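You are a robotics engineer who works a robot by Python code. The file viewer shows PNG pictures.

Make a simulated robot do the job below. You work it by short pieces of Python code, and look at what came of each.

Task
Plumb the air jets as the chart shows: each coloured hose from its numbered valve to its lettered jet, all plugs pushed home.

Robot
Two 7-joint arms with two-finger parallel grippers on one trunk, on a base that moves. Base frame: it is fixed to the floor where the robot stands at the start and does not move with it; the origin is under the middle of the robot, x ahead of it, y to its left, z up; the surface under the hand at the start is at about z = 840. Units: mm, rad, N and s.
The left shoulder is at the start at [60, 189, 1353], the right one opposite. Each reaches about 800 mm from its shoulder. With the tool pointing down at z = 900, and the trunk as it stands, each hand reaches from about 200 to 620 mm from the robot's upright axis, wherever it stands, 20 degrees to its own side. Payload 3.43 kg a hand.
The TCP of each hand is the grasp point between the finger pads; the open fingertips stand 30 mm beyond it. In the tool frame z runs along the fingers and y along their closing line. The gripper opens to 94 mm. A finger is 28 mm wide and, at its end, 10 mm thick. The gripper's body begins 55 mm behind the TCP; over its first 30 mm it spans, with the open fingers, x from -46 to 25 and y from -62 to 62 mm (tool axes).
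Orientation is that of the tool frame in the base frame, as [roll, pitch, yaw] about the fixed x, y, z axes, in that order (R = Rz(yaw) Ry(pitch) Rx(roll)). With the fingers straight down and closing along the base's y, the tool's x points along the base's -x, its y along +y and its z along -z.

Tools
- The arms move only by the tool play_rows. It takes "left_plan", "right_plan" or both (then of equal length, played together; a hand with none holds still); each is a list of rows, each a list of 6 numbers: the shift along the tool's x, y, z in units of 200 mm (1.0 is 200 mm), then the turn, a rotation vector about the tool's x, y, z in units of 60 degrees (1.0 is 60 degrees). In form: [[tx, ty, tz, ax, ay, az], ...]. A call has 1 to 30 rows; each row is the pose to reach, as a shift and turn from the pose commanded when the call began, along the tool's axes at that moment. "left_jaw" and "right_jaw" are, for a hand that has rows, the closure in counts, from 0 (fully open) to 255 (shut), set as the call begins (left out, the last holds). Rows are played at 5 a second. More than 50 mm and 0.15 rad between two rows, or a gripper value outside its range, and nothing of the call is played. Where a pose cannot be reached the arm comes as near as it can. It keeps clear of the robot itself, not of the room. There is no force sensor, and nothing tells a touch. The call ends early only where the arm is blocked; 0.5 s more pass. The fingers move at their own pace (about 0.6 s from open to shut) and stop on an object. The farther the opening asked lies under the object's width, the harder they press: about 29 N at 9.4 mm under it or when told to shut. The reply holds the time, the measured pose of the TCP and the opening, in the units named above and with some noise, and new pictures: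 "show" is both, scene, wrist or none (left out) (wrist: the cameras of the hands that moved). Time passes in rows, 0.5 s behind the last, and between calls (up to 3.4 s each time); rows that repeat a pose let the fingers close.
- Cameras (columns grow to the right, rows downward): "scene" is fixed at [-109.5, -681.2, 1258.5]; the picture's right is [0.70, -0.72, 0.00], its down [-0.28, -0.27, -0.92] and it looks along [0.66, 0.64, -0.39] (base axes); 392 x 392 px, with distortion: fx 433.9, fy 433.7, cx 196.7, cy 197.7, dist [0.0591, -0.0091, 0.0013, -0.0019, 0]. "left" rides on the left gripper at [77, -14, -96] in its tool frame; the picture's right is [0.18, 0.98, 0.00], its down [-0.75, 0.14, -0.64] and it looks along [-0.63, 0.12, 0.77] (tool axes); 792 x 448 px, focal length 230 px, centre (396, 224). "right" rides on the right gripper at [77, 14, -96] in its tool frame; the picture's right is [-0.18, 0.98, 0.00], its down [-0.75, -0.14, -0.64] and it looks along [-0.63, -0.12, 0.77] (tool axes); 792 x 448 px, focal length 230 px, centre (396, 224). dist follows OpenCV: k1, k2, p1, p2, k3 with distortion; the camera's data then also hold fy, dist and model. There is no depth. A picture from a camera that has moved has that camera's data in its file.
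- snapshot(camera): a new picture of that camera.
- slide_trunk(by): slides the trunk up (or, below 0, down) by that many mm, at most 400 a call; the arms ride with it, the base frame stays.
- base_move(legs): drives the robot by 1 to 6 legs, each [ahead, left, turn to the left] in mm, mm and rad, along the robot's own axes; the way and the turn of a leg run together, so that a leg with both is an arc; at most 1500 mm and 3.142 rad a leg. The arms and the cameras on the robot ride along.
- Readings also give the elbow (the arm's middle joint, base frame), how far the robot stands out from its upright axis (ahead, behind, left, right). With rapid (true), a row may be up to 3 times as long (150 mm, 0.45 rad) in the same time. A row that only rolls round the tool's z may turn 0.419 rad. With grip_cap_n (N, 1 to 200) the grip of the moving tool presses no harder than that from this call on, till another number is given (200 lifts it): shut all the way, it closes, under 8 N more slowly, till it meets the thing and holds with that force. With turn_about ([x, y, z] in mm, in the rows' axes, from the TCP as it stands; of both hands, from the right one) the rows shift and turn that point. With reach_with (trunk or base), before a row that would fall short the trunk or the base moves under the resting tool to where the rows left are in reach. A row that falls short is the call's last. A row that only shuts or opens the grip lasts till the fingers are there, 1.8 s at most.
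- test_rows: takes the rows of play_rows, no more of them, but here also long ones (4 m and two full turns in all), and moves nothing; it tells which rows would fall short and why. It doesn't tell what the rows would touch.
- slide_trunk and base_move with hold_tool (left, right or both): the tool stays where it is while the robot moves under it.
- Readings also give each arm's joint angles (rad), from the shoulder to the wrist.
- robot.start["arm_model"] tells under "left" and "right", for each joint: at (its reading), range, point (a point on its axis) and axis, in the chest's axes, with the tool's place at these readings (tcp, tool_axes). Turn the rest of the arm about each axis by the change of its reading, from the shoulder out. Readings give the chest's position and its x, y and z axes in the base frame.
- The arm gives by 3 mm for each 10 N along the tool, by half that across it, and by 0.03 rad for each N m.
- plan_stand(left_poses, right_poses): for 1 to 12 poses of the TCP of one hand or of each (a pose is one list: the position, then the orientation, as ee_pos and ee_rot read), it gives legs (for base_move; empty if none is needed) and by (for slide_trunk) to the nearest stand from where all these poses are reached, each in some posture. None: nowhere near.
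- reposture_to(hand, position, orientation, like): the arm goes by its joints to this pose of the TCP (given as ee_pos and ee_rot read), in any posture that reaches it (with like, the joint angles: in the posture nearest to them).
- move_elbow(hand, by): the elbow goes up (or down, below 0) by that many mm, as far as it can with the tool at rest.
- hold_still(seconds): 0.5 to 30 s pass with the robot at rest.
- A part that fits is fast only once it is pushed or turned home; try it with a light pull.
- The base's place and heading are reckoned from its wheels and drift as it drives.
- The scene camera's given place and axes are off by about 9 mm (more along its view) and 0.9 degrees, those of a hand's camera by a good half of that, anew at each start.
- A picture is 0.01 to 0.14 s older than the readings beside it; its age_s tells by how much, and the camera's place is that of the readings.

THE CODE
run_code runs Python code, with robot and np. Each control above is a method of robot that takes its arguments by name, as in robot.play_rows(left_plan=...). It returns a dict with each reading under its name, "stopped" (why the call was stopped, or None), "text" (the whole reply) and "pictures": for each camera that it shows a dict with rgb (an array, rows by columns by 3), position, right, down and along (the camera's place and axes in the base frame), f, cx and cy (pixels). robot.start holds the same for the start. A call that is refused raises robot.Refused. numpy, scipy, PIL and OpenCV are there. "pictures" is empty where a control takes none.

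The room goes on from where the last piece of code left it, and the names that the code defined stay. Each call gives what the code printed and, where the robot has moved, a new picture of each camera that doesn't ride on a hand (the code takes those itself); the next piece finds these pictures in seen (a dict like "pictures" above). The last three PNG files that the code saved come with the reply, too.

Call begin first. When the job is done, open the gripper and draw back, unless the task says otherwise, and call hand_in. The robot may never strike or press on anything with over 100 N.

Request:
begin()

```text
The code runs in /workdir/runs/start0.
time_s: 0.0
left_ee_pos: [375.6, 254.5, 1099.6]
left_ee_rot: [-3.141, -0.003, -3.141]
left_opening: 94.1
left_joint angles: [0.202, 0.443, 0.518, 1.927, 0.0, 0.251, -0.202]
left_elbow: [273.0, 234.5, 1560.4]
right_ee_pos: [339.9, -82.6, 1095.0]
right_ee_rot: [-3.141, -0.003, -3.14]
right_opening: 94.0
right_joint angles: [-0.363, 0.393, 0.59, 1.967, 0.0, 0.192, 0.363]
right_elbow: [259.1, -112.7, 1559.0]
trunk travel left (down, up): [-925.0, 65.0]
robot x, y, heading: [0.9, -0.8, 0.001]
stands out: [421.0, 230.0, 316.0, 273.0]
chest position: [1.8, 1.7, 1353.9]
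chest axes: [[1.0, 0.0, -0.0015], [0.0, 1.0, -0.0006], [0.0015, 0.0006, 1.0]]
at 0 s; pictures: scene
```

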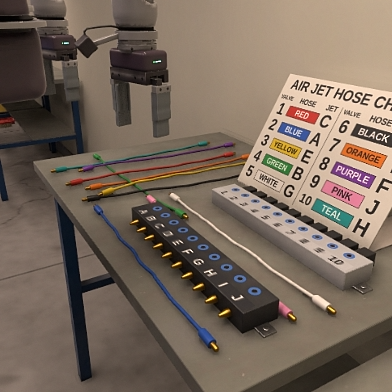

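```python
from PIL import Image
import cv2, json
print(robot.start.keys())
print(robot.start['arm_model'])
def save(p,name,scale=1):
    im=Image.fromarray(np.asarray(p['rgb']).astype(np.uint8))
    if scale!=1: im=im.resize((int(im.width*scale),int(im.height*scale)),Image.LANCZOS)
    im.save(name)
L=robot.snapshot(camera='left'); R=robot.snapshot(camera='right'); S=robot.snapshot(camera='scene')
print(L['text']); print({k:v for k,v in L['pictures']['left'].items() if k!='rgb'})
save(L['pictures']['left'],'l.png',2);save(R['pictures']['right'],'r.png',2);save(S['pictures']['scene'],'s.png',3)
```

```text
dict_keys(['stopped', 'text', 'time_s', 'left_ee_pos', 'left_ee_rot', 'left_opening', 'left_joint angles', 'left_elbow', 'right_ee_pos', 'right_ee_rot', 'right_opening', 'right_joint angles', 'right_elbow', 'trunk travel left (down, up)', 'robot x, y, heading', 'stands out', 'chest position', 'chest axes', 'pictures', 'arm_model'])
{'left': {'at': [0.20316, 0.44366, 0.51836, 1.92719, 0.0, 0.25185, -0.20316], 'range': [[-2.25147, 2.25147], [-0.31416, 2.70526], [-0.45379, 1.65806], [0.03491, 2.56563], [-2.86234, 2.86234], [-2.00713, 0.95993], [-3.00197, 3.00197]], 'point': [[58.1, 188.1, -99.4], [58.0, 188.1, 0.6], [124.5, 201.7, 144.1], [271.4, 232.0, 206.7], [325.6, 243.2, 131.6], [370.8, 252.5, -46.4], [371.0, 252.6, -116.4]], 'axis': [[-0.0015, -0.0006, 1.0], [-0.2018, 0.9794, 0.0002], [-0.2018, 0.9794, 0.0002], [-0.2018, 0.9794, 0.0002], [-0.246, -0.0509, 0.9679], [-0.2018, 0.9794, 0.0002], [-0.0021, -0.0007, 1.0]], 'slides': [False, False, False, False, False, False, False], 'tcp': [371.2, 252.7, -251.4], 'tool_axes': [[-1.0, 0.0, -0.0021], [0.0, 1.0, 0.0007], [0.0021, 0.0007, -1.0]]}, 'right': {'at': [-0.36216, 0.39218, 0.58957, 1.96734, -0.00087, 0.19199, 0.36285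], 'range': [[-2.25147, 2.25147], [-0.31416, 2.70526], [-0.45379, 1.65806], [0.03491, 2.56563], [-2.86234, 2.86234], [-2.00713, 0.95993], [-3.00197, 3.00197]], 'point': [[58.1, -189.5, -99.6], [58.0, -189.6, 0.4], [114.5, -168.2, 147.2], [255.9, -114.6, 206.8], [303.3, -96.6, 128.5], [336.5, -84.1, -51.9], [336.6, -84.0, -121.9]], 'axis': [[0.0015, 0.0006, -1.0], [-0.3543, 0.9351, 0.0], [-0.3543, 0.9351, 0.0], [-0.3543, 0.9351, 0.0], [0.1804, 0.0683, -0.9812], [-0.3551, 0.9348, -0.0002], [0.002, 0.0006, -1.0]], 'slides': [False, False, False, False, False, False, False], 'tcp': [336.9, -83.9, -256.9], 'tool_axes': [[-1.0, -0.0002, -0.002], [-0.0002, 1.0, 0.0006], [0.002, 0.0006, -1.0]]}}
taken
{'position': array([ 297.1,  239.5, 1196. ]), 'right': array([-1.843e-01,  9.829e-01, -4.000e-04]), 'down': array([0.7546, 0.1417, 0.6407]), 'along': array([ 0.6297,  0.1177, -0.7678]), 'f': 230.2, 'cx': 396.0, 'cy': 224.0, 'age_s': 0.118}
at 0 s; pictures: l.png, r.png, s.png
```

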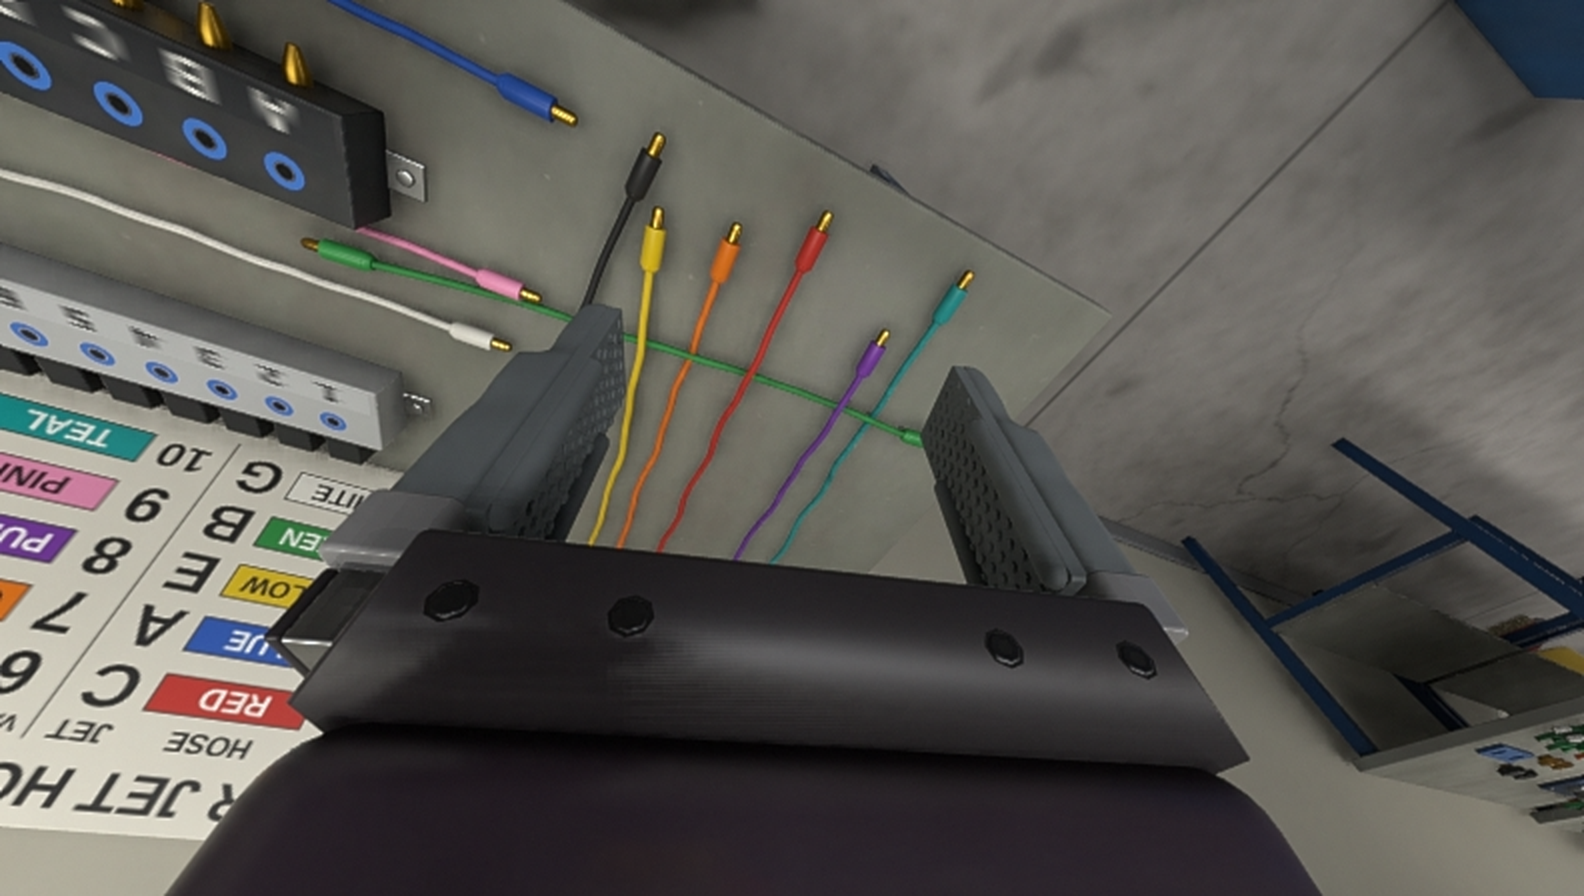

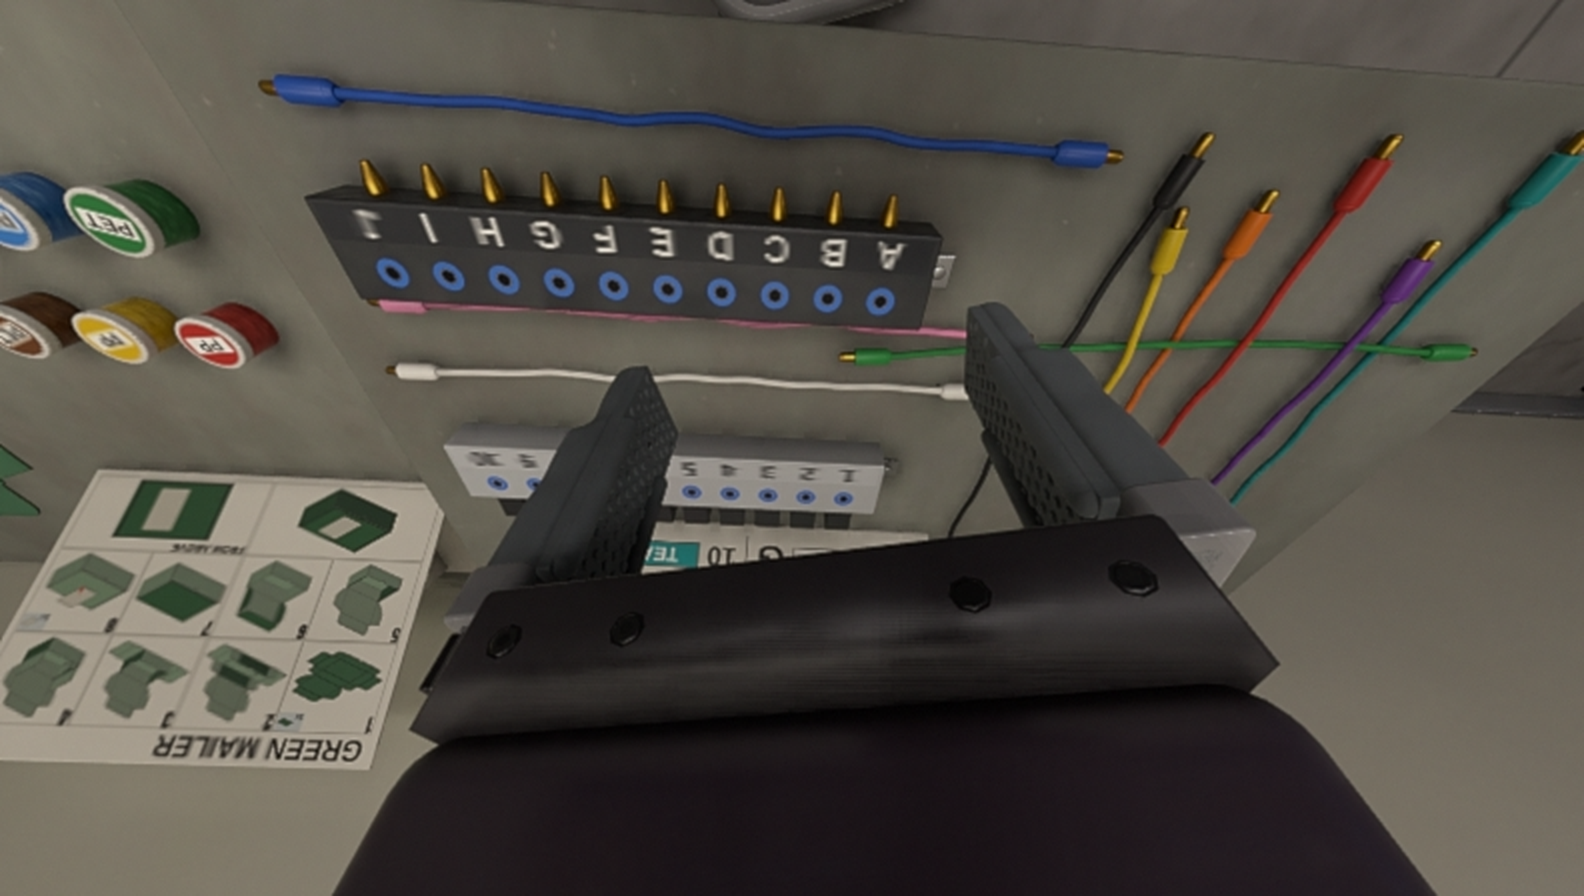

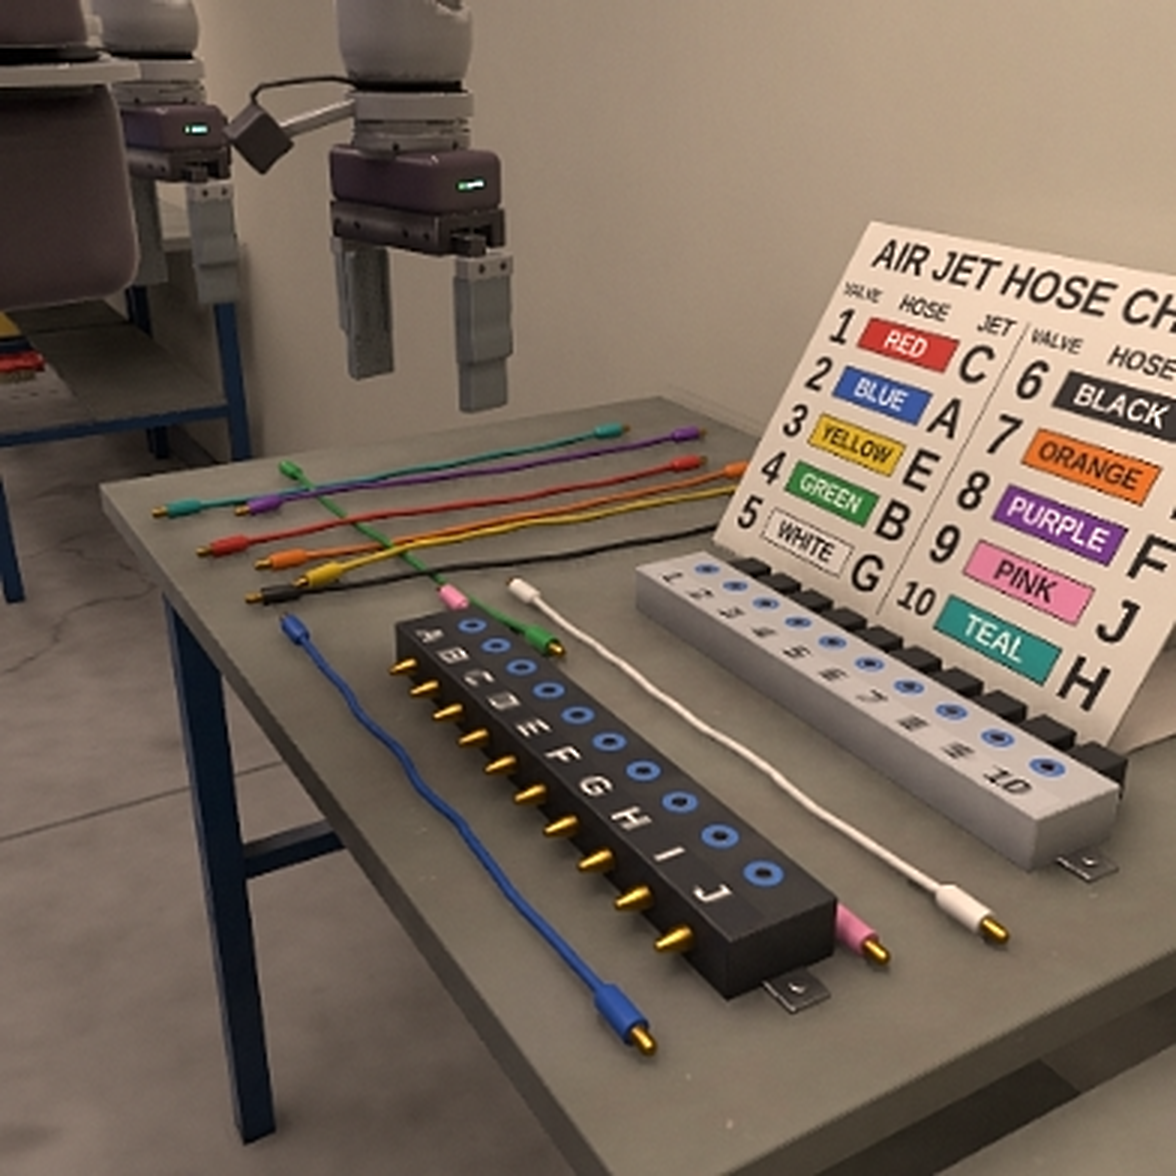

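```python
import os
from scipy.spatial.transform import Rotation as Rot
np.set_printoptions(precision=1,suppress=True,linewidth=160)
def ray(p,u,v):
    d=np.array(p['along'])+np.array(p['right'])*(u-p['cx'])/p['f']+np.array(p['down'])*(v-p['cy'])/p['f']
    return np.array(p['position'],float),d/np.linalg.norm(d)
def onz(p,u,v,z):
    o,d=ray(p,u,v); return o+d*(z-o[2])/d[2]
def tri(rays):
    A=np.zeros((3,3));b=np.zeros(3)
    for o,d in rays:
        M=np.eye(3)-np.outer(d,d);A+=M;b+=M@o
    x=np.linalg.solve(A,b)
    return x,[np.linalg.norm(np.cross(x-o,d)) for o,d in rays]
pl,pr,ps=L['pictures']['left'],R['pictures']['right'],S['pictures']['scene']
print({k:v for k,v in ps.items() if k!='rgb'})
print('A',tri([ray(pl,284/2,171/2),ray(pr,880/2,301/2),ray(ps,472/3,625/3)]))
print('1',tri([ray(pl,333/2,421/2),ray(pr,843/2,498/2),ray(ps,707/3,569/3)]))
print('J',tri([ray(pr,393/2,272/2),ray(ps,763/3,873/3)]))
print('10',tri([ray(pr,497/2,483/2),ray(ps,1047/3,767/3)]))
for n,(u,v) in dict(blue1=(1123,156),blue1b=(1055,153),blue2=(260,86),blue2b=(340,93),black=(1211,133),yel=(1184,207),ora=(1275,190),red=(1398,136),pur=(1438,242),teal=(1584,135),gr1=(840,356),gr2=(1478,352),wh2=(386,371),pink2=(366,302)).items(): print(n,onz(pr,u/2,v/2,846))
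for n,(u,v) in dict(blue1=(577,121),black=(660,133),yel=(658,207),ora=(737,223),red=(828,211),pur=(886,330),teal=(970,271),gr1=(302,242),pink1=(541,298),wh1=(511,347),corner=(1110,315)).items(): print(n,onz(pl,u/2,v/2,846))
for n,(u,v) in dict(teal=(630,428),pur=(705,432),red=(708,459),c1=(660,397),c2=(101,486)).items(): print(n,onz(ps,u/3,v/3,846))
```

```text
{'position': array([-109.5, -681.2, 1258.5]), 'right': array([ 0.7, -0.7,  0. ]), 'down': array([-0.3, -0.3, -0.9]), 'along': array([ 0.7,  0.6, -0.4]), 'f': 433.9, 'cx': 196.7, 'cy': 197.7, 'fy': 433.7, 'dist': array([ 0.1, -0. ,  0. , -0. ,  0. ]), 'model': 'radial', 'age_s': 0.106}
A (array([405.8, -43.7, 883.1]), [np.float64(6.307551628702609), np.float64(14.429930778887922), np.float64(16.654687194408186)])
1 (array([601.8, -94.6, 879.9]), [np.float64(7.511937370844025), np.float64(17.532067178566994), np.float64(14.614618120106272)])
J (array([ 328.3, -364.2,  872.9]), [np.float64(9.254841008446265), np.float64(9.254841008446329)])
10 (array([ 528.4, -417.3,  868.7]), [np.float64(8.253050334850323), np.float64(8.253050334850473)])
blue1 [346.9 131.3 846. ]
blue1b [337.2  88.4 846. ]
blue2 [ 215.5 -378.3  846. ]
blue2b [ 227.  -334.5  846. ]
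black [344.  181.8 846. ]
yel [386.  179.9 846. ]
ora [386.1 235.7 846. ]
red [367.1 296.8 846. ]
pur [443.6 364.9 846. ]
teal [387.9 410.1 846. ]
gr1 [455.4 -63.1 846. ]
gr2 [549.1 457.8 846. ]
wh2 [ 398.  -447.3  846. ]
pink2 [ 341.7 -417.5  846. ]
blue1 [348.6 113.  846. ]
black [345.3 163.7 846. ]
yel [388.6 162.5 846. ]
ora [388.7 217.2 846. ]
red [369.4 278.3 846. ]
pur [446.8 345.4 846. ]
teal [389.7 392.4 846. ]
gr1 [459.2 -89.8 846. ]
pink1 [470.7  73.  846. ]
wh1 [519.3  41.7 846. ]
corner [401.5 517.  846. ]
teal [955.4 290.6 846. ]
pur [1002.5  218.7  846. ]
red [925.8 151.3 846. ]
c1 [1083.4  357.7  846. ]
c2 [435.1 527.2 846. ]
at 0 s; pictures: none, as the robot has not moved
```

```python
lib = r'''
import numpy as np, cv2, pickle, os
from PIL import Image, ImageDraw
from scipy.spatial.transform import Rotation as Rot
from scipy.optimize import least_squares
np.set_printoptions(precision=2,suppress=True,linewidth=170)
def unit(v): v=np.array(v,float); return v/np.linalg.norm(v)
def rpy2R(r): return Rot.from_euler('xyz',r).as_matrix()
def R2rpy(R): return Rot.from_matrix(R).as_euler('xyz')
def rv(v): return Rot.from_rotvec(np.array(v,float)).as_matrix()
def logR(R): return Rot.from_matrix(R).as_rotvec()
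def Rz(d): return rv([0,0,np.radians(d)])
def Ry(d): return rv([0,np.radians(d),0])
def Rx(d): return rv([np.radians(d),0,0])
RD=np.diag([-1.,1,-1])
def tool(yaw=0,tilt=0,roll=0):
    # yaw: heading of tool -x (away from camera); tilt>0: fingers lean toward heading (away from the camera side)
    return Rz(yaw)@Ry(-tilt)@Rx(roll)@RD
def meas(r,h): return np.array(r[h+'_ee_pos'],float), rpy2R(r[h+'_ee_rot'])
'''
open('lib.py','w').write(lib); exec(lib)
print(tool(0,30))
rs=[robot.hold_still(seconds=0.5) for i in range(8)]
for r in rs: print(r['time_s'],r['left_ee_pos'],r['left_ee_rot'],r['right_ee_pos'],r['right_ee_rot'],r['chest position'],r['robot x, y, heading'],r['right_joint angles'])
print(rs[0]['text'])
for i in range(3):
    p=robot.snapshot(camera='right'); print(p.keys()); p=p['pictures']['right']; print(repr(p['position'].tolist()),p['along'].tolist(),p['right'].tolist(),p['f'])
```

```text
[[-0.87  0.    0.5 ]
 [ 0.    1.    0.  ]
 [-0.5   0.   -0.87]]
0.5 [375.3, 253.4, 1099.8] [-3.14, -0.003, -3.141] [340.3, -82.7, 1095.2] [-3.139, -0.003, -3.14] [1.9, 1.7, 1353.9] [0.9, -0.8, 0.001] [-0.361, 0.393, 0.588, 1.965, -0.002, 0.195, 0.363]
1.0 [375.2, 253.3, 1099.9] [-3.14, -0.003, -3.141] [340.2, -82.7, 1095.2] [-3.139, -0.003, -3.14] [1.8, 1.7, 1353.9] [0.9, -0.8, 0.001] [-0.361, 0.393, 0.588, 1.965, -0.002, 0.195, 0.363]
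1.5 [375.1, 253.3, 1099.9] [-3.14, -0.003, -3.141] [340.2, -82.7, 1095.2] [-3.139, -0.003, -3.14] [1.8, 1.7, 1353.9] [0.9, -0.8, 0.001] [-0.361, 0.393, 0.588, 1.965, -0.002, 0.195, 0.363]
2.0 [375.1, 253.3, 1099.9] [-3.14, -0.003, -3.141] [340.2, -82.7, 1095.3] [-3.139, -0.003, -3.14] [1.8, 1.7, 1353.9] [0.9, -0.8, 0.001] [-0.361, 0.393, 0.588, 1.965, -0.002, 0.195, 0.363]
2.5 [375.1, 253.3, 1099.9] [-3.14, -0.003, -3.141] [340.2, -82.7, 1095.2] [-3.139, -0.003, -3.14] [1.8, 1.7, 1353.9] [0.9, -0.8, 0.001] [-0.361, 0.393, 0.588, 1.965, -0.002, 0.195, 0.363]
3.1 [375.2, 253.3, 1099.9] [-3.14, -0.003, -3.141] [340.2, -82.7, 1095.2] [-3.139, -0.003, -3.14] [1.8, 1.7, 1353.9] [0.9, -0.8, 0.001] [-0.361, 0.393, 0.588, 1.965, -0.002, 0.195, 0.363]
3.6 [375.2, 253.3, 1099.9] [-3.14, -0.003, -3.141] [340.2, -82.7, 1095.2] [-3.139, -0.003, -3.14] [1.8, 1.7, 1353.9] [0.9, -0.8, 0.001] [-0.361, 0.393, 0.588, 1.965, -0.002, 0.195, 0.363]
4.1 [375.1, 253.3, 1099.9] [-3.14, -0.003, -3.141] [340.2, -82.7, 1095.2] [-3.139, -0.003, -3.14] [1.8, 1.7, 1353.9] [0.9, -0.8, 0.001] [-0.361, 0.393, 0.588, 1.965, -0.002, 0.195, 0.363]
time_s: 0.5
left_ee_pos: [375.3, 253.4, 1099.8]
left_ee_rot: [-3.14, -0.003, -3.141]
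left_opening: 94.1
left_joint angles: [0.202, 0.445, 0.517, 1.925, 0.002, 0.255, -0.204]
left_elbow: [273.0, 234.5, 1560.4]
right_ee_pos: [340.3, -82.7, 1095.2]
right_ee_rot: [-3.139, -0.003, -3.14]
right_opening: 94.0
right_joint angles: [-0.361, 0.393, 0.588, 1.965, -0.002, 0.195, 0.363]
right_elbow: [259.1, -112.7, 1559.0]
trunk travel left (down, up): [-925.0, 65.0]
robot x, y, heading: [0.9, -0.8, 0.001]
stands out: [421.0, 230.0, 316.0, 273.0]
chest position: [1.9, 1.7, 1353.9]
chest axes: [[1.0, 0.0, -0.0015], [0.0, 1.0, -0.0006], [0.0015, 0.0006, 1.0]]
dict_keys(['stopped', 'text', 'taken', 'pictures'])
[264.4, -67.8, 1191.6] [0.6281, -0.1192, -0.769] [0.1845, 0.9828, -0.0017] 230.2
dict_keys(['stopped', 'text', 'taken', 'pictures'])
[264.4, -67.8, 1191.6] [0.6281, -0.1192, -0.769] [0.1845, 0.9828, -0.0017] 230.2
dict_keys(['stopped', 'text', 'taken', 'pictures'])
[264.4, -67.8, 1191.6] [0.6281, -0.1192, -0.769] [0.1845, 0.9828, -0.0017] 230.2
at 4 s; pictures: scene
```

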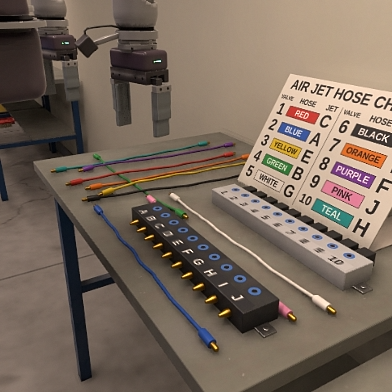

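```python
lib2 = r'''
CMD={}; LAST={}
def upd(r):
    if 'left_ee_pos' in r: LAST['r']=r
    return r
def sync(h=None):
    for hh in ([h] if h else ['left','right']): CMD[hh]=meas(LAST['r'],hh)
def interp(p0,R0,p1,R1,step=40,astep=0.13,nmin=1):
    w=logR(R0.T@R1); n=max(nmin,int(np.ceil(np.linalg.norm(p1-p0)/step-1e-9)),int(np.ceil(np.linalg.norm(w)/astep-1e-9)))
    return [(p0+(p1-p0)*(i/n),R0@rv(w*i/n)) for i in range(1,n+1)]
def torows(h,poses):
    p0,R0=CMD[h]
    return [list(map(float,np.r_[R0.T@(p-p0)/200,logR(R0.T@R)/(np.pi/3)])) for p,R in poses]
def play(pl,jaw={},cap=None,quiet=False,**kw):
    # pl: dict hand -> list of absolute poses
    n=max(len(v) for v in pl.values())
    pl={h:list(v)+[v[-1]]*(n-len(v)) for h,v in pl.items()}
    i=0
    while i<n:
        m=min(30,n-i)
        # keep rotation within a call under ~170 deg
        for h in pl:
            for k in range(m):
                if np.linalg.norm(logR(CMD[h][1].T@pl[h][i+k][1]))>2.6: m=min(m,max(k,1)); break
        a=dict(kw)
        for h in pl:
            a[h+'_plan']=torows(h,pl[h][i:i+m])
            if h in jaw and jaw[h] is not None and i==0: a[h+'_jaw']=int(jaw[h])
        if cap is not None: a['grip_cap_n']=cap
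        r=upd(robot.play_rows(**a))
        if r['stopped']:
            print('STOPPED:',r['stopped']); 
            for h in pl: sync(h)
            raise RuntimeError('stopped: '+str(r['stopped']))
        for h in pl: CMD[h]=pl[h][i+m-1]
        i+=m
    if not quiet:
        for h in pl: rep(h)
    return r
def rep(h):
    r=LAST['r']; p,R=meas(r,h)
    print(h,'t=%.0f'%r['time_s'],'pos',p,'err',p-CMD[h][0],'rot err(deg)',np.degrees(logR(R@CMD[h][1].T)),'open',r[h+'_opening'],'q',r[h+'_joint angles'])
def path(h,wps,step=40,astep=0.13):
    p,R=CMD[h]; out=[]
    for p1,R1 in wps:
        p1=p if p1 is None else np.array(p1,float); R1=R if R1 is None else R1
        out+=interp(p,R,p1,R1,step,astep); p,R=p1,R1
    return out
def go(h,p=None,R=None,jaw=None,step=40,astep=0.13,cap=None,quiet=False,hold=0,**kw):
    ps=path(h,[(p,R)],step,astep); ps+= [ps[-1]]*hold
    return play({h:ps},{h:jaw},cap,quiet,**kw)
def gow(h,wps,jaw=None,step=40,astep=0.13,cap=None,quiet=False,**kw):
    return play({h:path(h,wps,step,astep)},{h:jaw},cap,quiet,**kw)
def rel(h,d,**kw): return go(h,CMD[h][0]+np.array(d,float),None,**kw)
def grip(h,jaw,cap=None,hold=3,**kw): return go(h,None,None,jaw=jaw,cap=cap,hold=hold,**kw)
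def jawmm(mm): return int(round(np.clip(255*(1-mm/94),0,255)))
def test(h,wps):
    p,R=CMD[h]; ps=[]
    for p1,R1 in wps:
        p1=p if p1 is None else np.array(p1,float); R1=R if R1 is None else R1
        ps+=interp(p,R,p1,R1,200,0.6); p,R=p1,R1
    return robot.test_rows(**{h+'_plan':torows(h,ps)})['text']
SHOTS=[]
def snap(h):
    p=robot.snapshot(camera=h)['pictures'][h]; p=dict(p); p['cam']=h; p['rgb']=np.asarray(p['rgb']).astype(np.uint8)
    if h!='scene': p['tcp']=meas(LAST['r'],h); p['open']=LAST['r'][h+'_opening']
    p['id']=len(SHOTS); SHOTS.append(p); return p
def show(p,name,scale=2,box=None,flip=None):
    im=Image.fromarray(p['rgb'])
    if box: im=im.crop(box)
    im=im.resize((int(im.width*scale),int(im.height*scale)),Image.LANCZOS)
    if flip: im=im.rotate(180)
    im.save(name); return im
def montage(ims,name,cols=2):
    w=max(i.width for i in ims);h=max(i.height for i in ims);rows=(len(ims)+cols-1)//cols
    M=Image.new('RGB',(w*cols,h*rows))
    for k,i in enumerate(ims): M.paste(i,((k%cols)*w,(k//cols)*h))
    M.save(name)
'''
open('lib2.py','w').write(lib2); exec(lib2)
upd(rs[-1]); sync()
snap('left');snap('right')
print(test('right',[([400,-230,1080],tool(0,0)),([400,-230,1100],tool(0,25))]))
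go('right',[370,-230,1080],tool(0,0)); a=snap('right')
go('right',[400,-200,1120],tool(-10,-0)); snap('right')
go('right',[420,-300,1120],tool(-45,20)); b=snap('right')
show(a,'a.png',2,flip=1);show(b,'b.png',2,flip=1)
```

```text
every row is in reach
right t=6 pos [ 369.8 -231.7 1078.7] err [-0.2 -1.7 -1.3] rot err(deg) [ 0.03 -0.11 -0.03] open 94.0 q [0.136, 0.456, 0.597, 1.902, 0.005, 0.185, -0.141]
right t=7 pos [ 400.4 -200.3 1118.9] err [ 0.4 -0.3 -1.1] rot err(deg) [-0.14 -0.27 -0.  ] open 94.0 q [0.035, 0.407, 0.511, 1.871, -0.003, 0.347, 0.143]
right t=8 pos [ 417.4 -301.5 1118.9] err [-2.6 -1.5 -1.1] rot err(deg) [ 0.41 -0.32 -0.17] open 94.0 q [0.206, 0.009, 1.171, 1.501, -0.853, 0.241, 1.398]
at 8 s; pictures: scene, a.png, b.png
```

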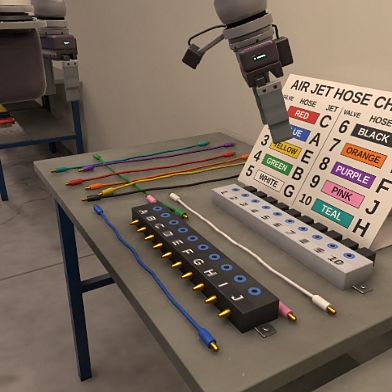

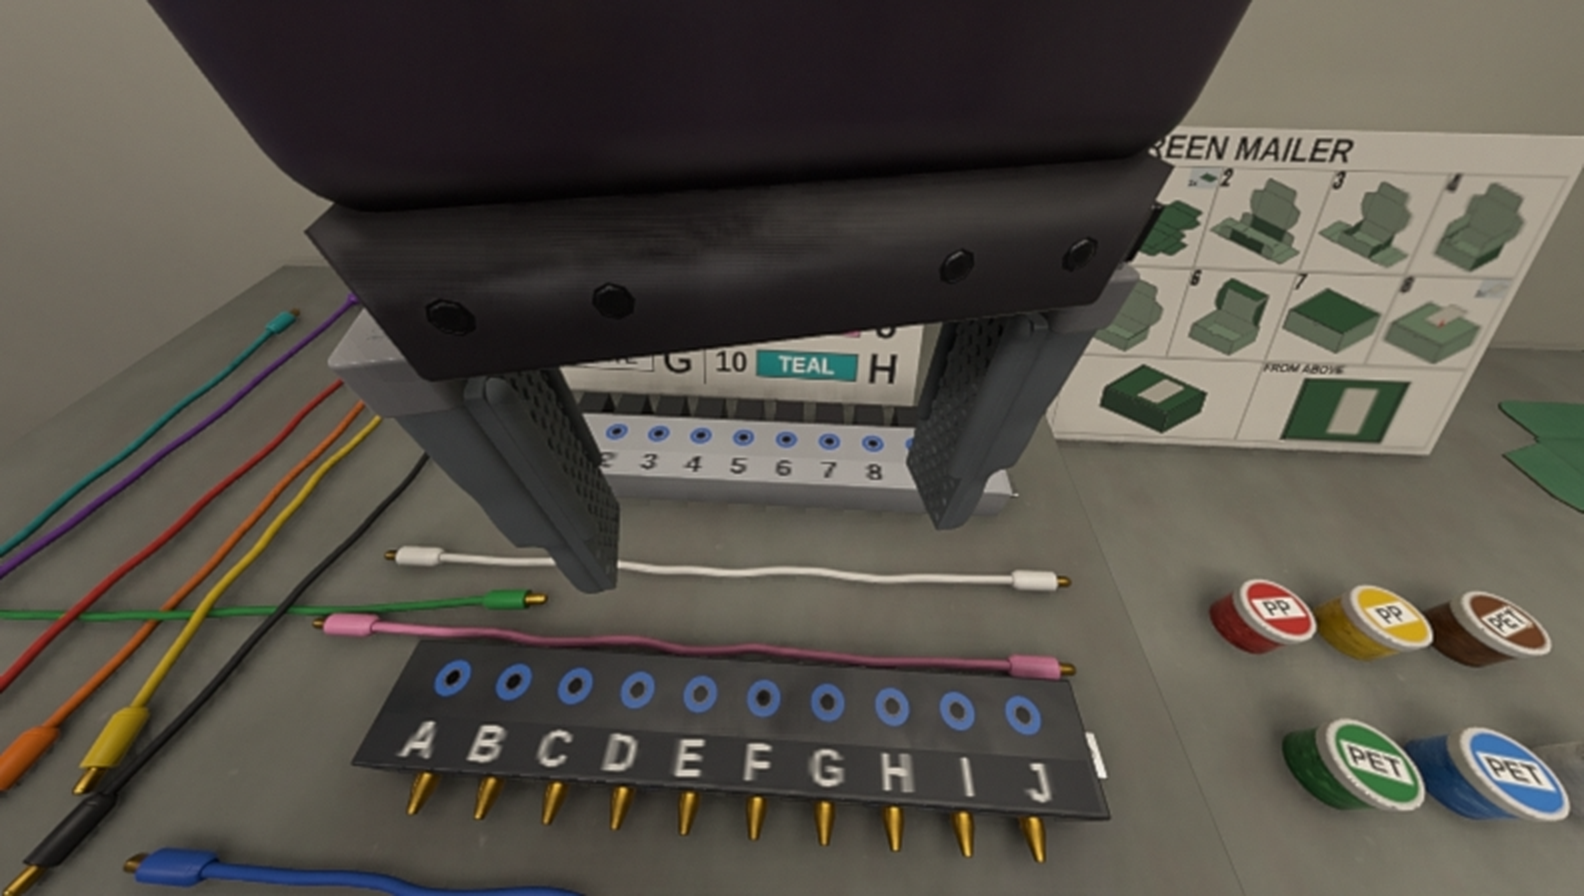

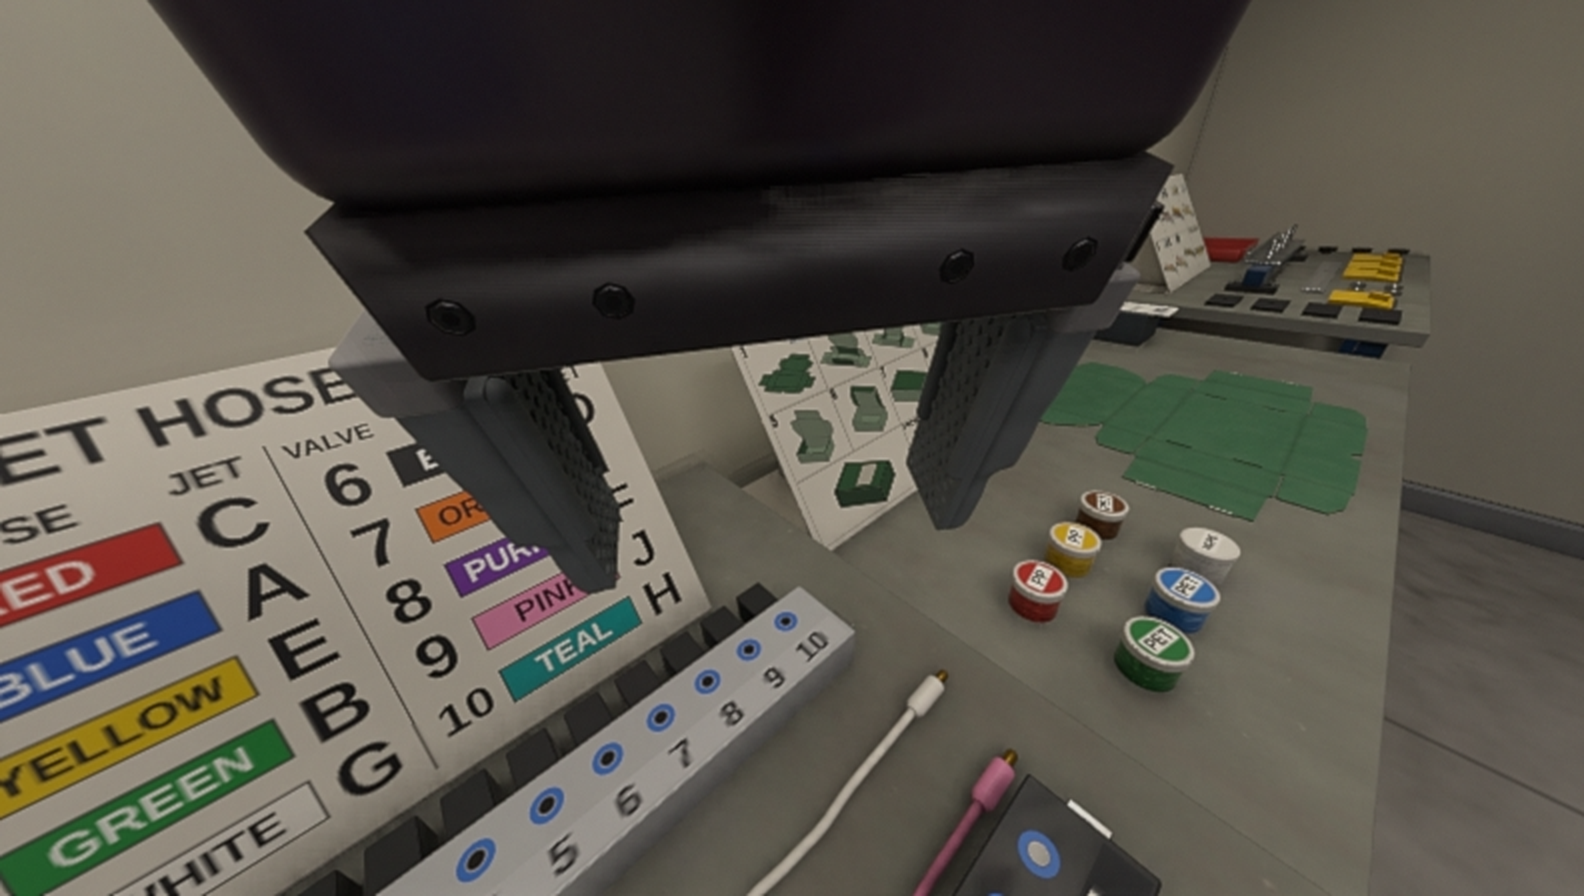

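```python
go('right',[420,-280,1120],tool(-10,40)); a=snap('right')
go('right',[480,-260,1040],tool(-12,0)); b=snap('right')
go('right',[450,-300,1040],tool(30,-10)); snap('right')
go('right',[400,-300,1040],tool(70,0)); snap('right')
go('right',[450,-200,1040],tool(-60,0)); snap('right')
go('right',[450,-150,1040],tool(-100,0)); c=snap('right')
show(a,'a.png',2,flip=1);show(b,'b.png',2,flip=1);show(c,'c.png',2,flip=1)
```

```text
right t=11 pos [ 419.1 -286.8 1119. ] err [-0.9 -6.8 -1. ] rot err(deg) [  3.28   6.1  -12.  ] open 94.0 q [0.232, -0.29, 1.679, 1.335, -2.773, 0.171, 2.922]
right t=12 pos [ 447.5 -278.2 1073.3] err [-32.5 -18.2  33.3] rot err(deg) [ -2.08 -11.32 -11.28] open 94.0 q [0.223, 0.777, 0.312, 1.859, -2.344, 0.014, 2.527]
right t=16 pos [ 411.  -313.  1068.2] err [-39.  -13.   28.2] rot err(deg) [ -2.15 -11.85 -11.33] open 94.0 q [0.288, 0.737, 0.391, 1.799, -0.586, 0.176, -0.028]
right t=17 pos [ 362.7 -303.5 1058. ] err [-37.3  -3.5  18. ] rot err(deg) [ -2.2  -11.95 -11.12] open 94.0 q [0.374, 0.19, 1.257, 1.491, -1.265, -0.021, -0.134]
right t=21 pos [ 430.9 -214.6 1066.7] err [-19.1 -14.6  26.7] rot err(deg) [ -2.24 -11.71 -11.32] open 94.0 q [0.044, 0.197, 1.332, 1.208, -0.239, 0.208, 1.431]
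right t=23 pos [ 440.  -164.  1066.1] err [-10.  -14.   26.1] rot err(deg) [ -2.14 -11.89 -11.32] open 94.0 q [-0.105, 0.159, 1.461, 1.033, -0.265, 0.304, 2.293]
at 23 s; pictures: scene, a.png, b.png, c.png
```

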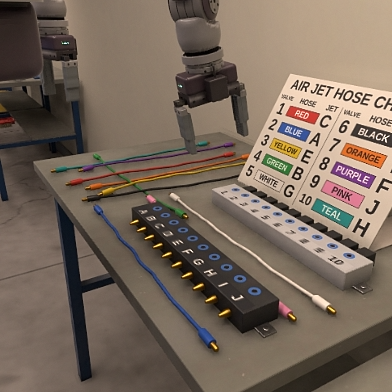

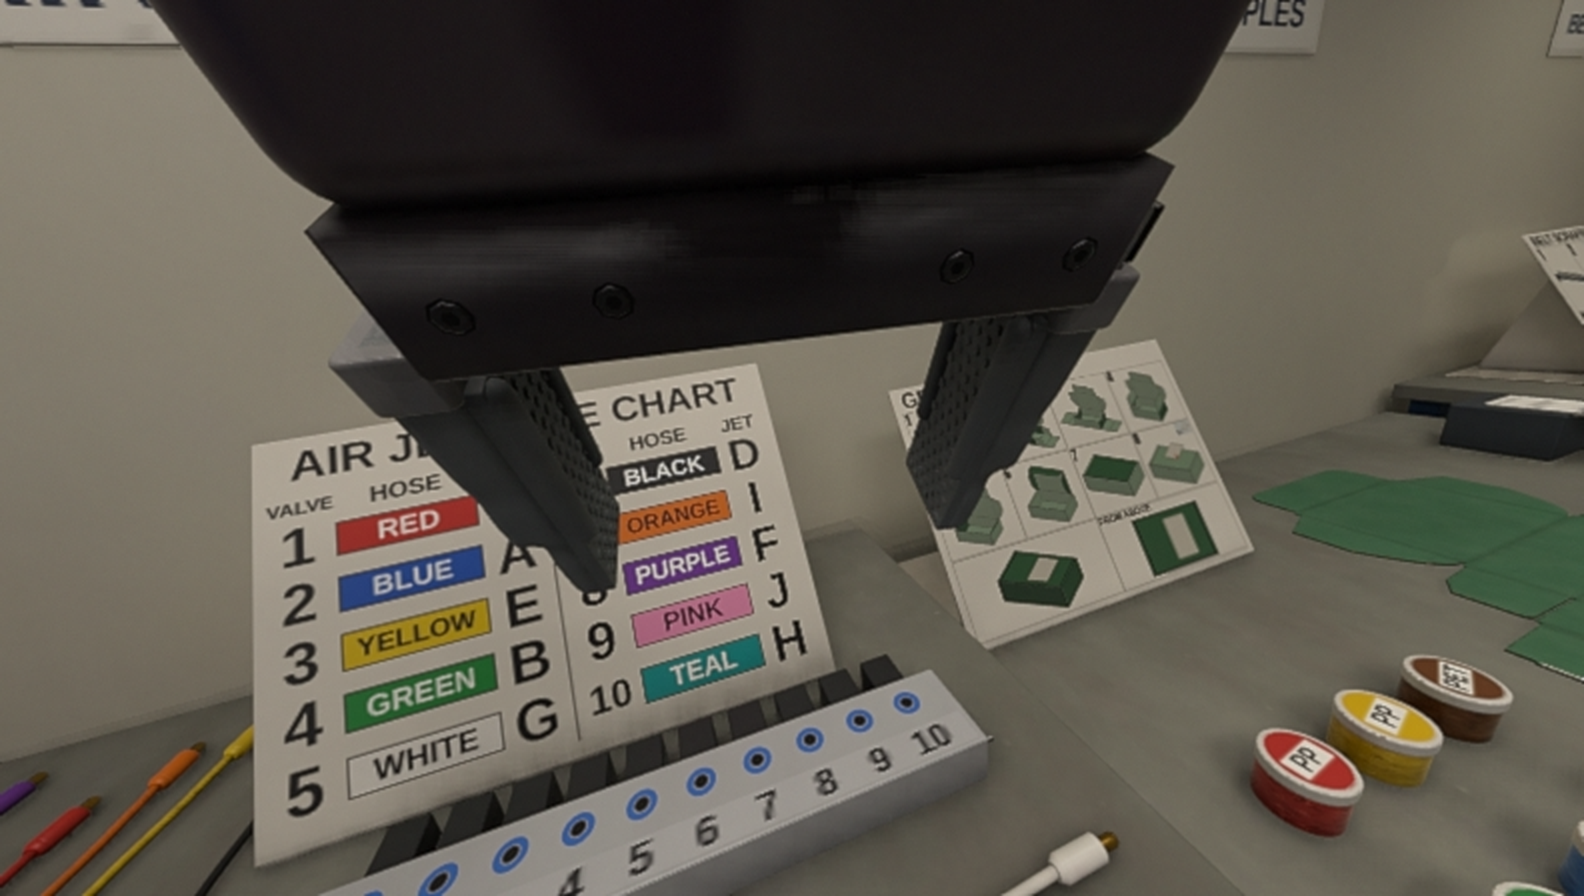

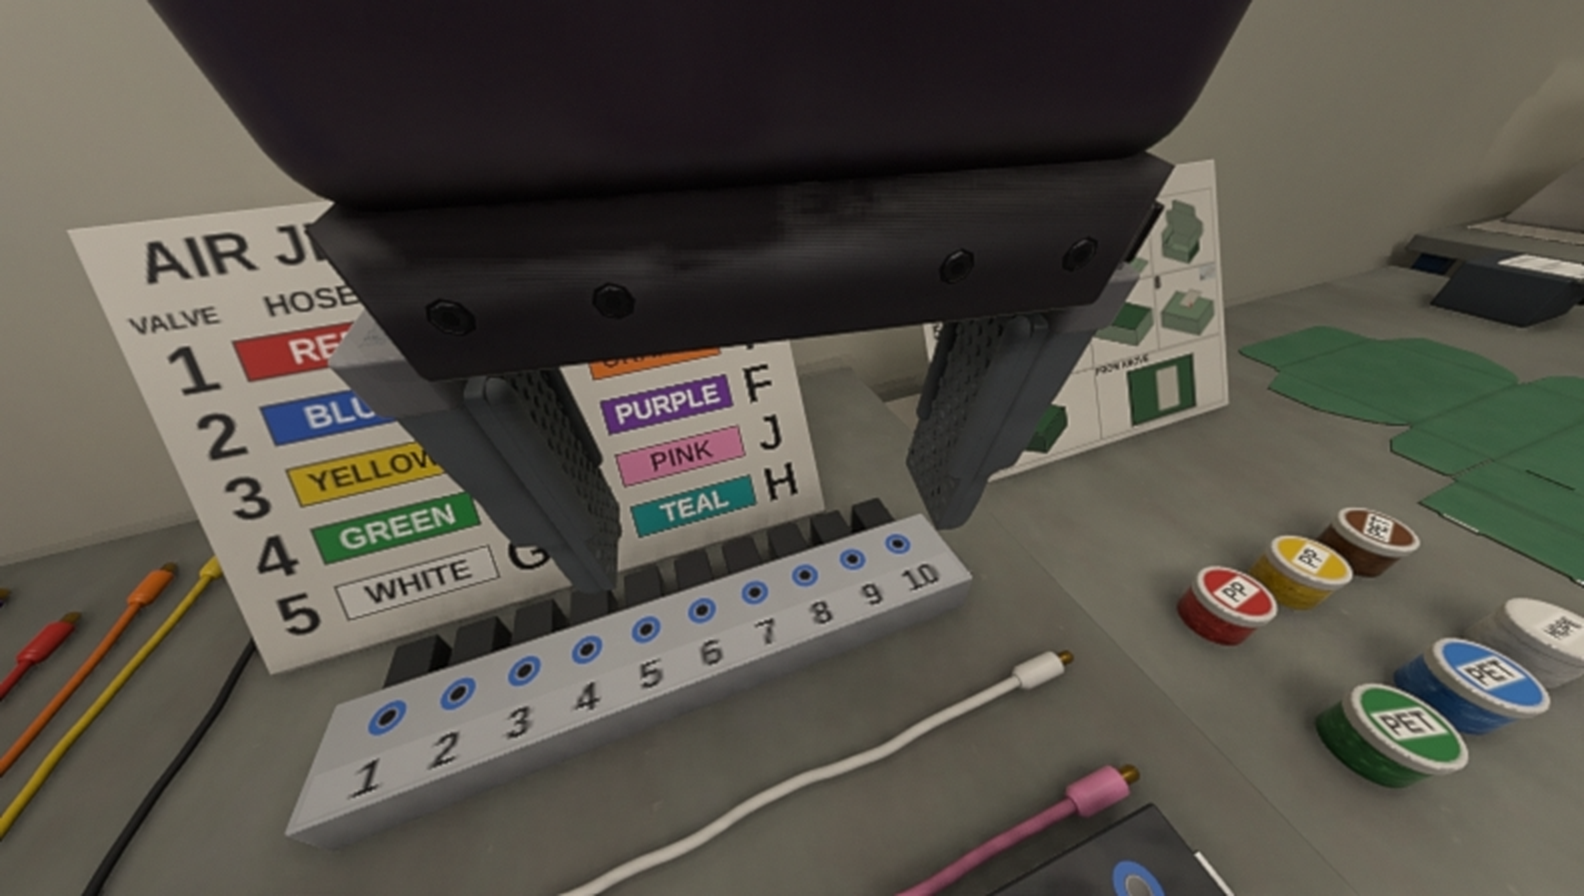

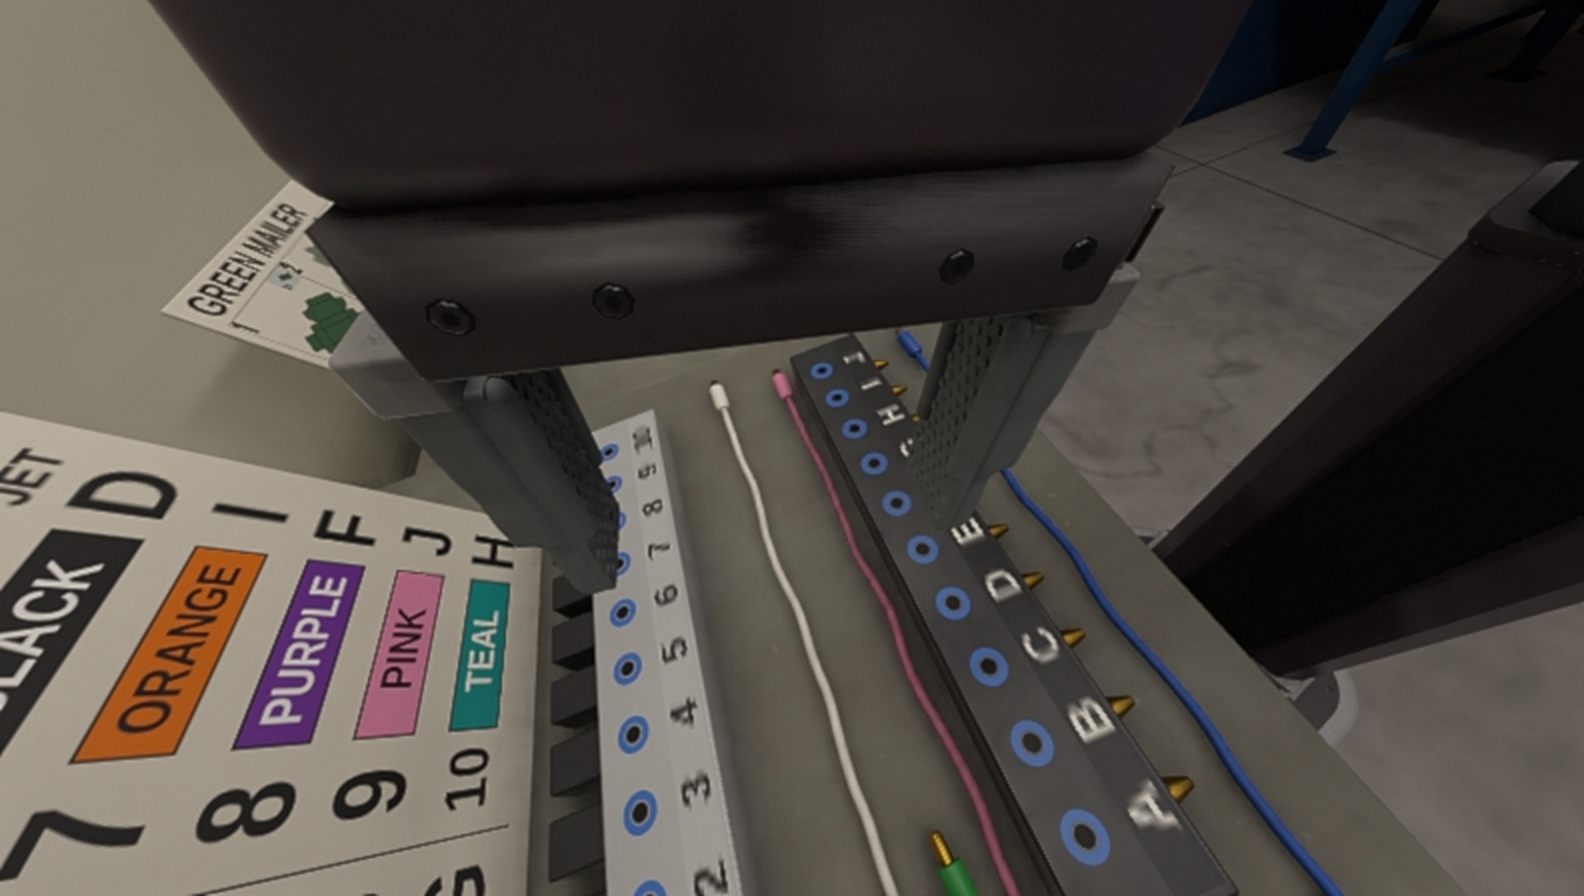

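```python
print(LAST['r']['text'])
sync()
lib2=lib2.replace("""        for h in pl: CMD[h]=pl[h][i+m-1]
""","""        for h in pl: CMD[h]=pl[h][i+m-1]
        bad=[h for h in pl if np.linalg.norm(meas(r,h)[0]-CMD[h][0])>TOL[0] or np.linalg.norm(logR(meas(r,h)[1]@CMD[h][1].T))>TOL[1]]
        extra=[l for l in r['text'].split('\\n') if not l.startswith(('time_s','left_','right_','trunk travel','robot x','stands out','chest '))]
        if extra: print('TEXT:',extra)
        if bad or any('short' in l for l in extra):
            for h in pl: rep(h); sync(h)
            raise RuntimeError('fell short')
""").replace("CMD={}; LAST={}","TOL=[12,0.09]").replace("SHOTS=[]\n","")
open('lib2.py','w').write(lib2); exec(lib2)
lib3=r'''
CAL={'left':np.zeros(7),'right':np.zeros(7)}
def campose(p,cal=None):
    Rc=np.array([p['right'],p['down'],p['along']],float).T
    U,_,Vt=np.linalg.svd(Rc); Rc=U@Vt
    o=np.array(p['position'],float)
    c=CAL.get(p['cam'],np.zeros(7)) if cal is None else cal
    return o+Rc@c[:3], Rc@rv(c[3:6]), p['f']*(1+c[6])
def proj(p,X,cal=None):
    o,Rc,f=campose(p,cal); Y=(np.atleast_2d(X)-o)@Rc
    xy=Y[:,:2]/Y[:,2:3]
    if p['cam']=='scene':
        k1,k2,p1,p2,k3=p['dist']; r2=(xy**2).sum(1,keepdims=True); x=xy[:,:1];y=xy[:,1:]
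        xy=xy*(1+k1*r2+k2*r2**2)+np.c_[2*p1*x*y+p2*(r2+2*x*x),p1*(r2+2*y*y)+2*p2*x*y]
    uv=xy*f+[p['cx'],p['cy']]
    uv[Y[:,2]<5]=-1e4
    return uv
def ray(p,u,v,cal=None):
    o,Rc,f=campose(p,cal); xy=np.array([(u-p['cx'])/f,(v-p['cy'])/f])
    if p['cam']=='scene':
        xy=cv2.undistortPoints(xy.reshape(1,1,2),np.eye(3),np.array(p['dist'],float)).ravel()
    return o,unit(Rc@np.r_[xy,1])
def onz(p,u,v,z):
    o,d=ray(p,u,v); return o+d*(z-o[2])/d[2]
def rings(p):
    # pixel coordinates here are continuous: centre of pixel i is i+0.5
    k=4; im=cv2.resize(p['rgb'],None,fx=k,fy=k,interpolation=cv2.INTER_CUBIC).astype(float)
    b=(im[...,2]-im[...,0])/(im[...,2]+25)
    m=((b>0.22)&(im[...,2]>im[...,1]+8)).astype(np.uint8)
    cs,hi=cv2.findContours(m,cv2.RETR_CCOMP,cv2.CHAIN_APPROX_NONE); out=[]
    for c,hh in zip(cs,hi[0] if hi is not None else []):
        if hh[3]!=-1 or hh[2]==-1 or len(c)<40: continue
        (x,y),(a,bb),an=cv2.fitEllipse(c); A=cv2.contourArea(c)
        if abs(A/(np.pi*a*bb/4)-1)>0.04: continue
        pts=c[:,0,:]-[x,y]; t=np.radians(an); q=pts@np.array([[np.cos(t),-np.sin(t)],[np.sin(t),np.cos(t)]])
        e=np.abs(np.hypot(q[:,0]/(a/2),q[:,1]/(bb/2))-1)
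        if e.max()>0.15: continue
        out.append(((x+0.5)/k,(y+0.5)/k,a/k,bb/k,(c[:,0,:]+0.5)/k))
    return out
'''
open('lib3.py','w').write(lib3); exec(lib3)
def sockets(g):
    a,t,s,z=g[:2],g[2],g[3],g[4]; b,t2,s2,z2=g[5:7],g[7],g[8],g[9]
    J=[np.r_[a+i*s*np.array([np.sin(t),-np.cos(t)]),z] for i in range(10)]
    V=[np.r_[b+i*s2*np.array([np.sin(t2),-np.cos(t2)]),z2] for i in range(10)]
    return np.array(J+V)
g0=np.array([402,-43,-0.23,36,875,600,-92,-0.23,36,875.])
for p in SHOTS:
    rr=rings(p); print(p['id'],p['cam'],len(rr),[tuple(np.round(onz(p,r[0],r[1],875)[:2]).astype(int).tolist()) for r in sorted(rr,key=lambda r:onz(p,r[0],r[1],875)@[-10,-3,0])][:22])
```

```text
time_s: 22.8
left_ee_pos: [373.2, 253.8, 1099.7]
left_ee_rot: [-3.141, -0.003, -3.141]
left_opening: 94.1
left_joint angles: [0.202, 0.382, 0.754, 1.751, 0.002, 0.255, -0.204]
left_elbow: [272.5, 232.3, 1560.1]
right_ee_pos: [440.0, -164.0, 1066.1]
right_ee_rot: [2.932, -0.02, 1.2]
right_opening: 94.0
right_joint angles: [-0.105, 0.159, 1.461, 1.033, -0.265, 0.304, 2.293]
right_elbow: [239.3, -171.6, 1485.6]
right joints allow a turn about the tool's z of: [0.698, -6.283]
trunk travel left (down, up): [-950.0, 40.0]
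robot x, y, heading: [0.9, -0.8, 0.001]
stands out: [504.0, 230.0, 316.0, 260.0]
chest position: [2.3, 0.1, 1375.5]
chest axes: [[1.0, 0.0, -0.0014], [0.0, 1.0, -0.0005], [0.0014, 0.0005, 1.0]]
0 left 10 [(605, -108), (595, -145), (586, -183), (576, -221), (567, -259), (557, -297), (403, -53), (393, -90), (384, -128), (374, -165)]
1 right 12 [(569, -187), (560, -222), (402, -30), (393, -67), (384, -103), (375, -139), (366, -175), (357, -211), (348, -247), (339, -283), (330, -319), (321, -355)]
2 right 17 [(586, -114), (577, -151), (568, -187), (559, -223), (550, -259), (540, -295), (532, -331), (400, -29), (391, -66), (382, -102), (373, -138), (364, -175), (355, -211), (346, -247), (337, -283), (328, -319), (319, -355)]
3 right 16 [(580, -150), (571, -186), (562, -223), (552, -259), (543, -295), (534, -331), (402, -28), (393, -65), (384, -101), (375, -138), (366, -174), (357, -210), (348, -246), (339, -282), (330, -318), (321, -354)]
4 right 8 [(573, -189), (564, -225), (555, -261), (546, -298), (537, -334), (528, -370), (519, -406), (323, -358)]
5 right 8 [(576, -149), (567, -186), (558, -222), (549, -258), (540, -294), (531, -330), (522, -366), (513, -402)]
6 right 10 [(598, -79), (589, -115), (580, -152), (571, -188), (562, -225), (553, -261), (544, -298), (535, -334), (526, -370), (517, -407)]
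7 right 16 [(563, -188), (554, -224), (545, -260), (536, -296), (527, -332), (518, -368), (509, -404), (395, -30), (386, -66), (377, -103), (368, -139), (359, -175), (350, -212), (341, -248), (332, -284), (324, -321)]
8 right 12 [(573, -156), (564, -192), (555, -228), (546, -264), (538, -300), (529, -337), (520, -373), (511, -409), (342, -252), (333, -288), (324, -324), (316, -360)]
9 right 15 [(597, -118), (588, -155), (579, -192), (570, -228), (560, -265), (551, -301), (542, -338), (533, -374), (524, -411), (372, -179), (363, -215), (354, -252), (345, -288), (336, -324), (327, -360)]
10 right 14 [(586, -161), (578, -197), (569, -234), (560, -271), (524, -417), (407, -40), (398, -76), (389, -113), (380, -149), (371, -185), (363, -222), (354, -258), (345, -295), (336, -331)]
at 23 s; pictures: none, as the robot has not moved
```

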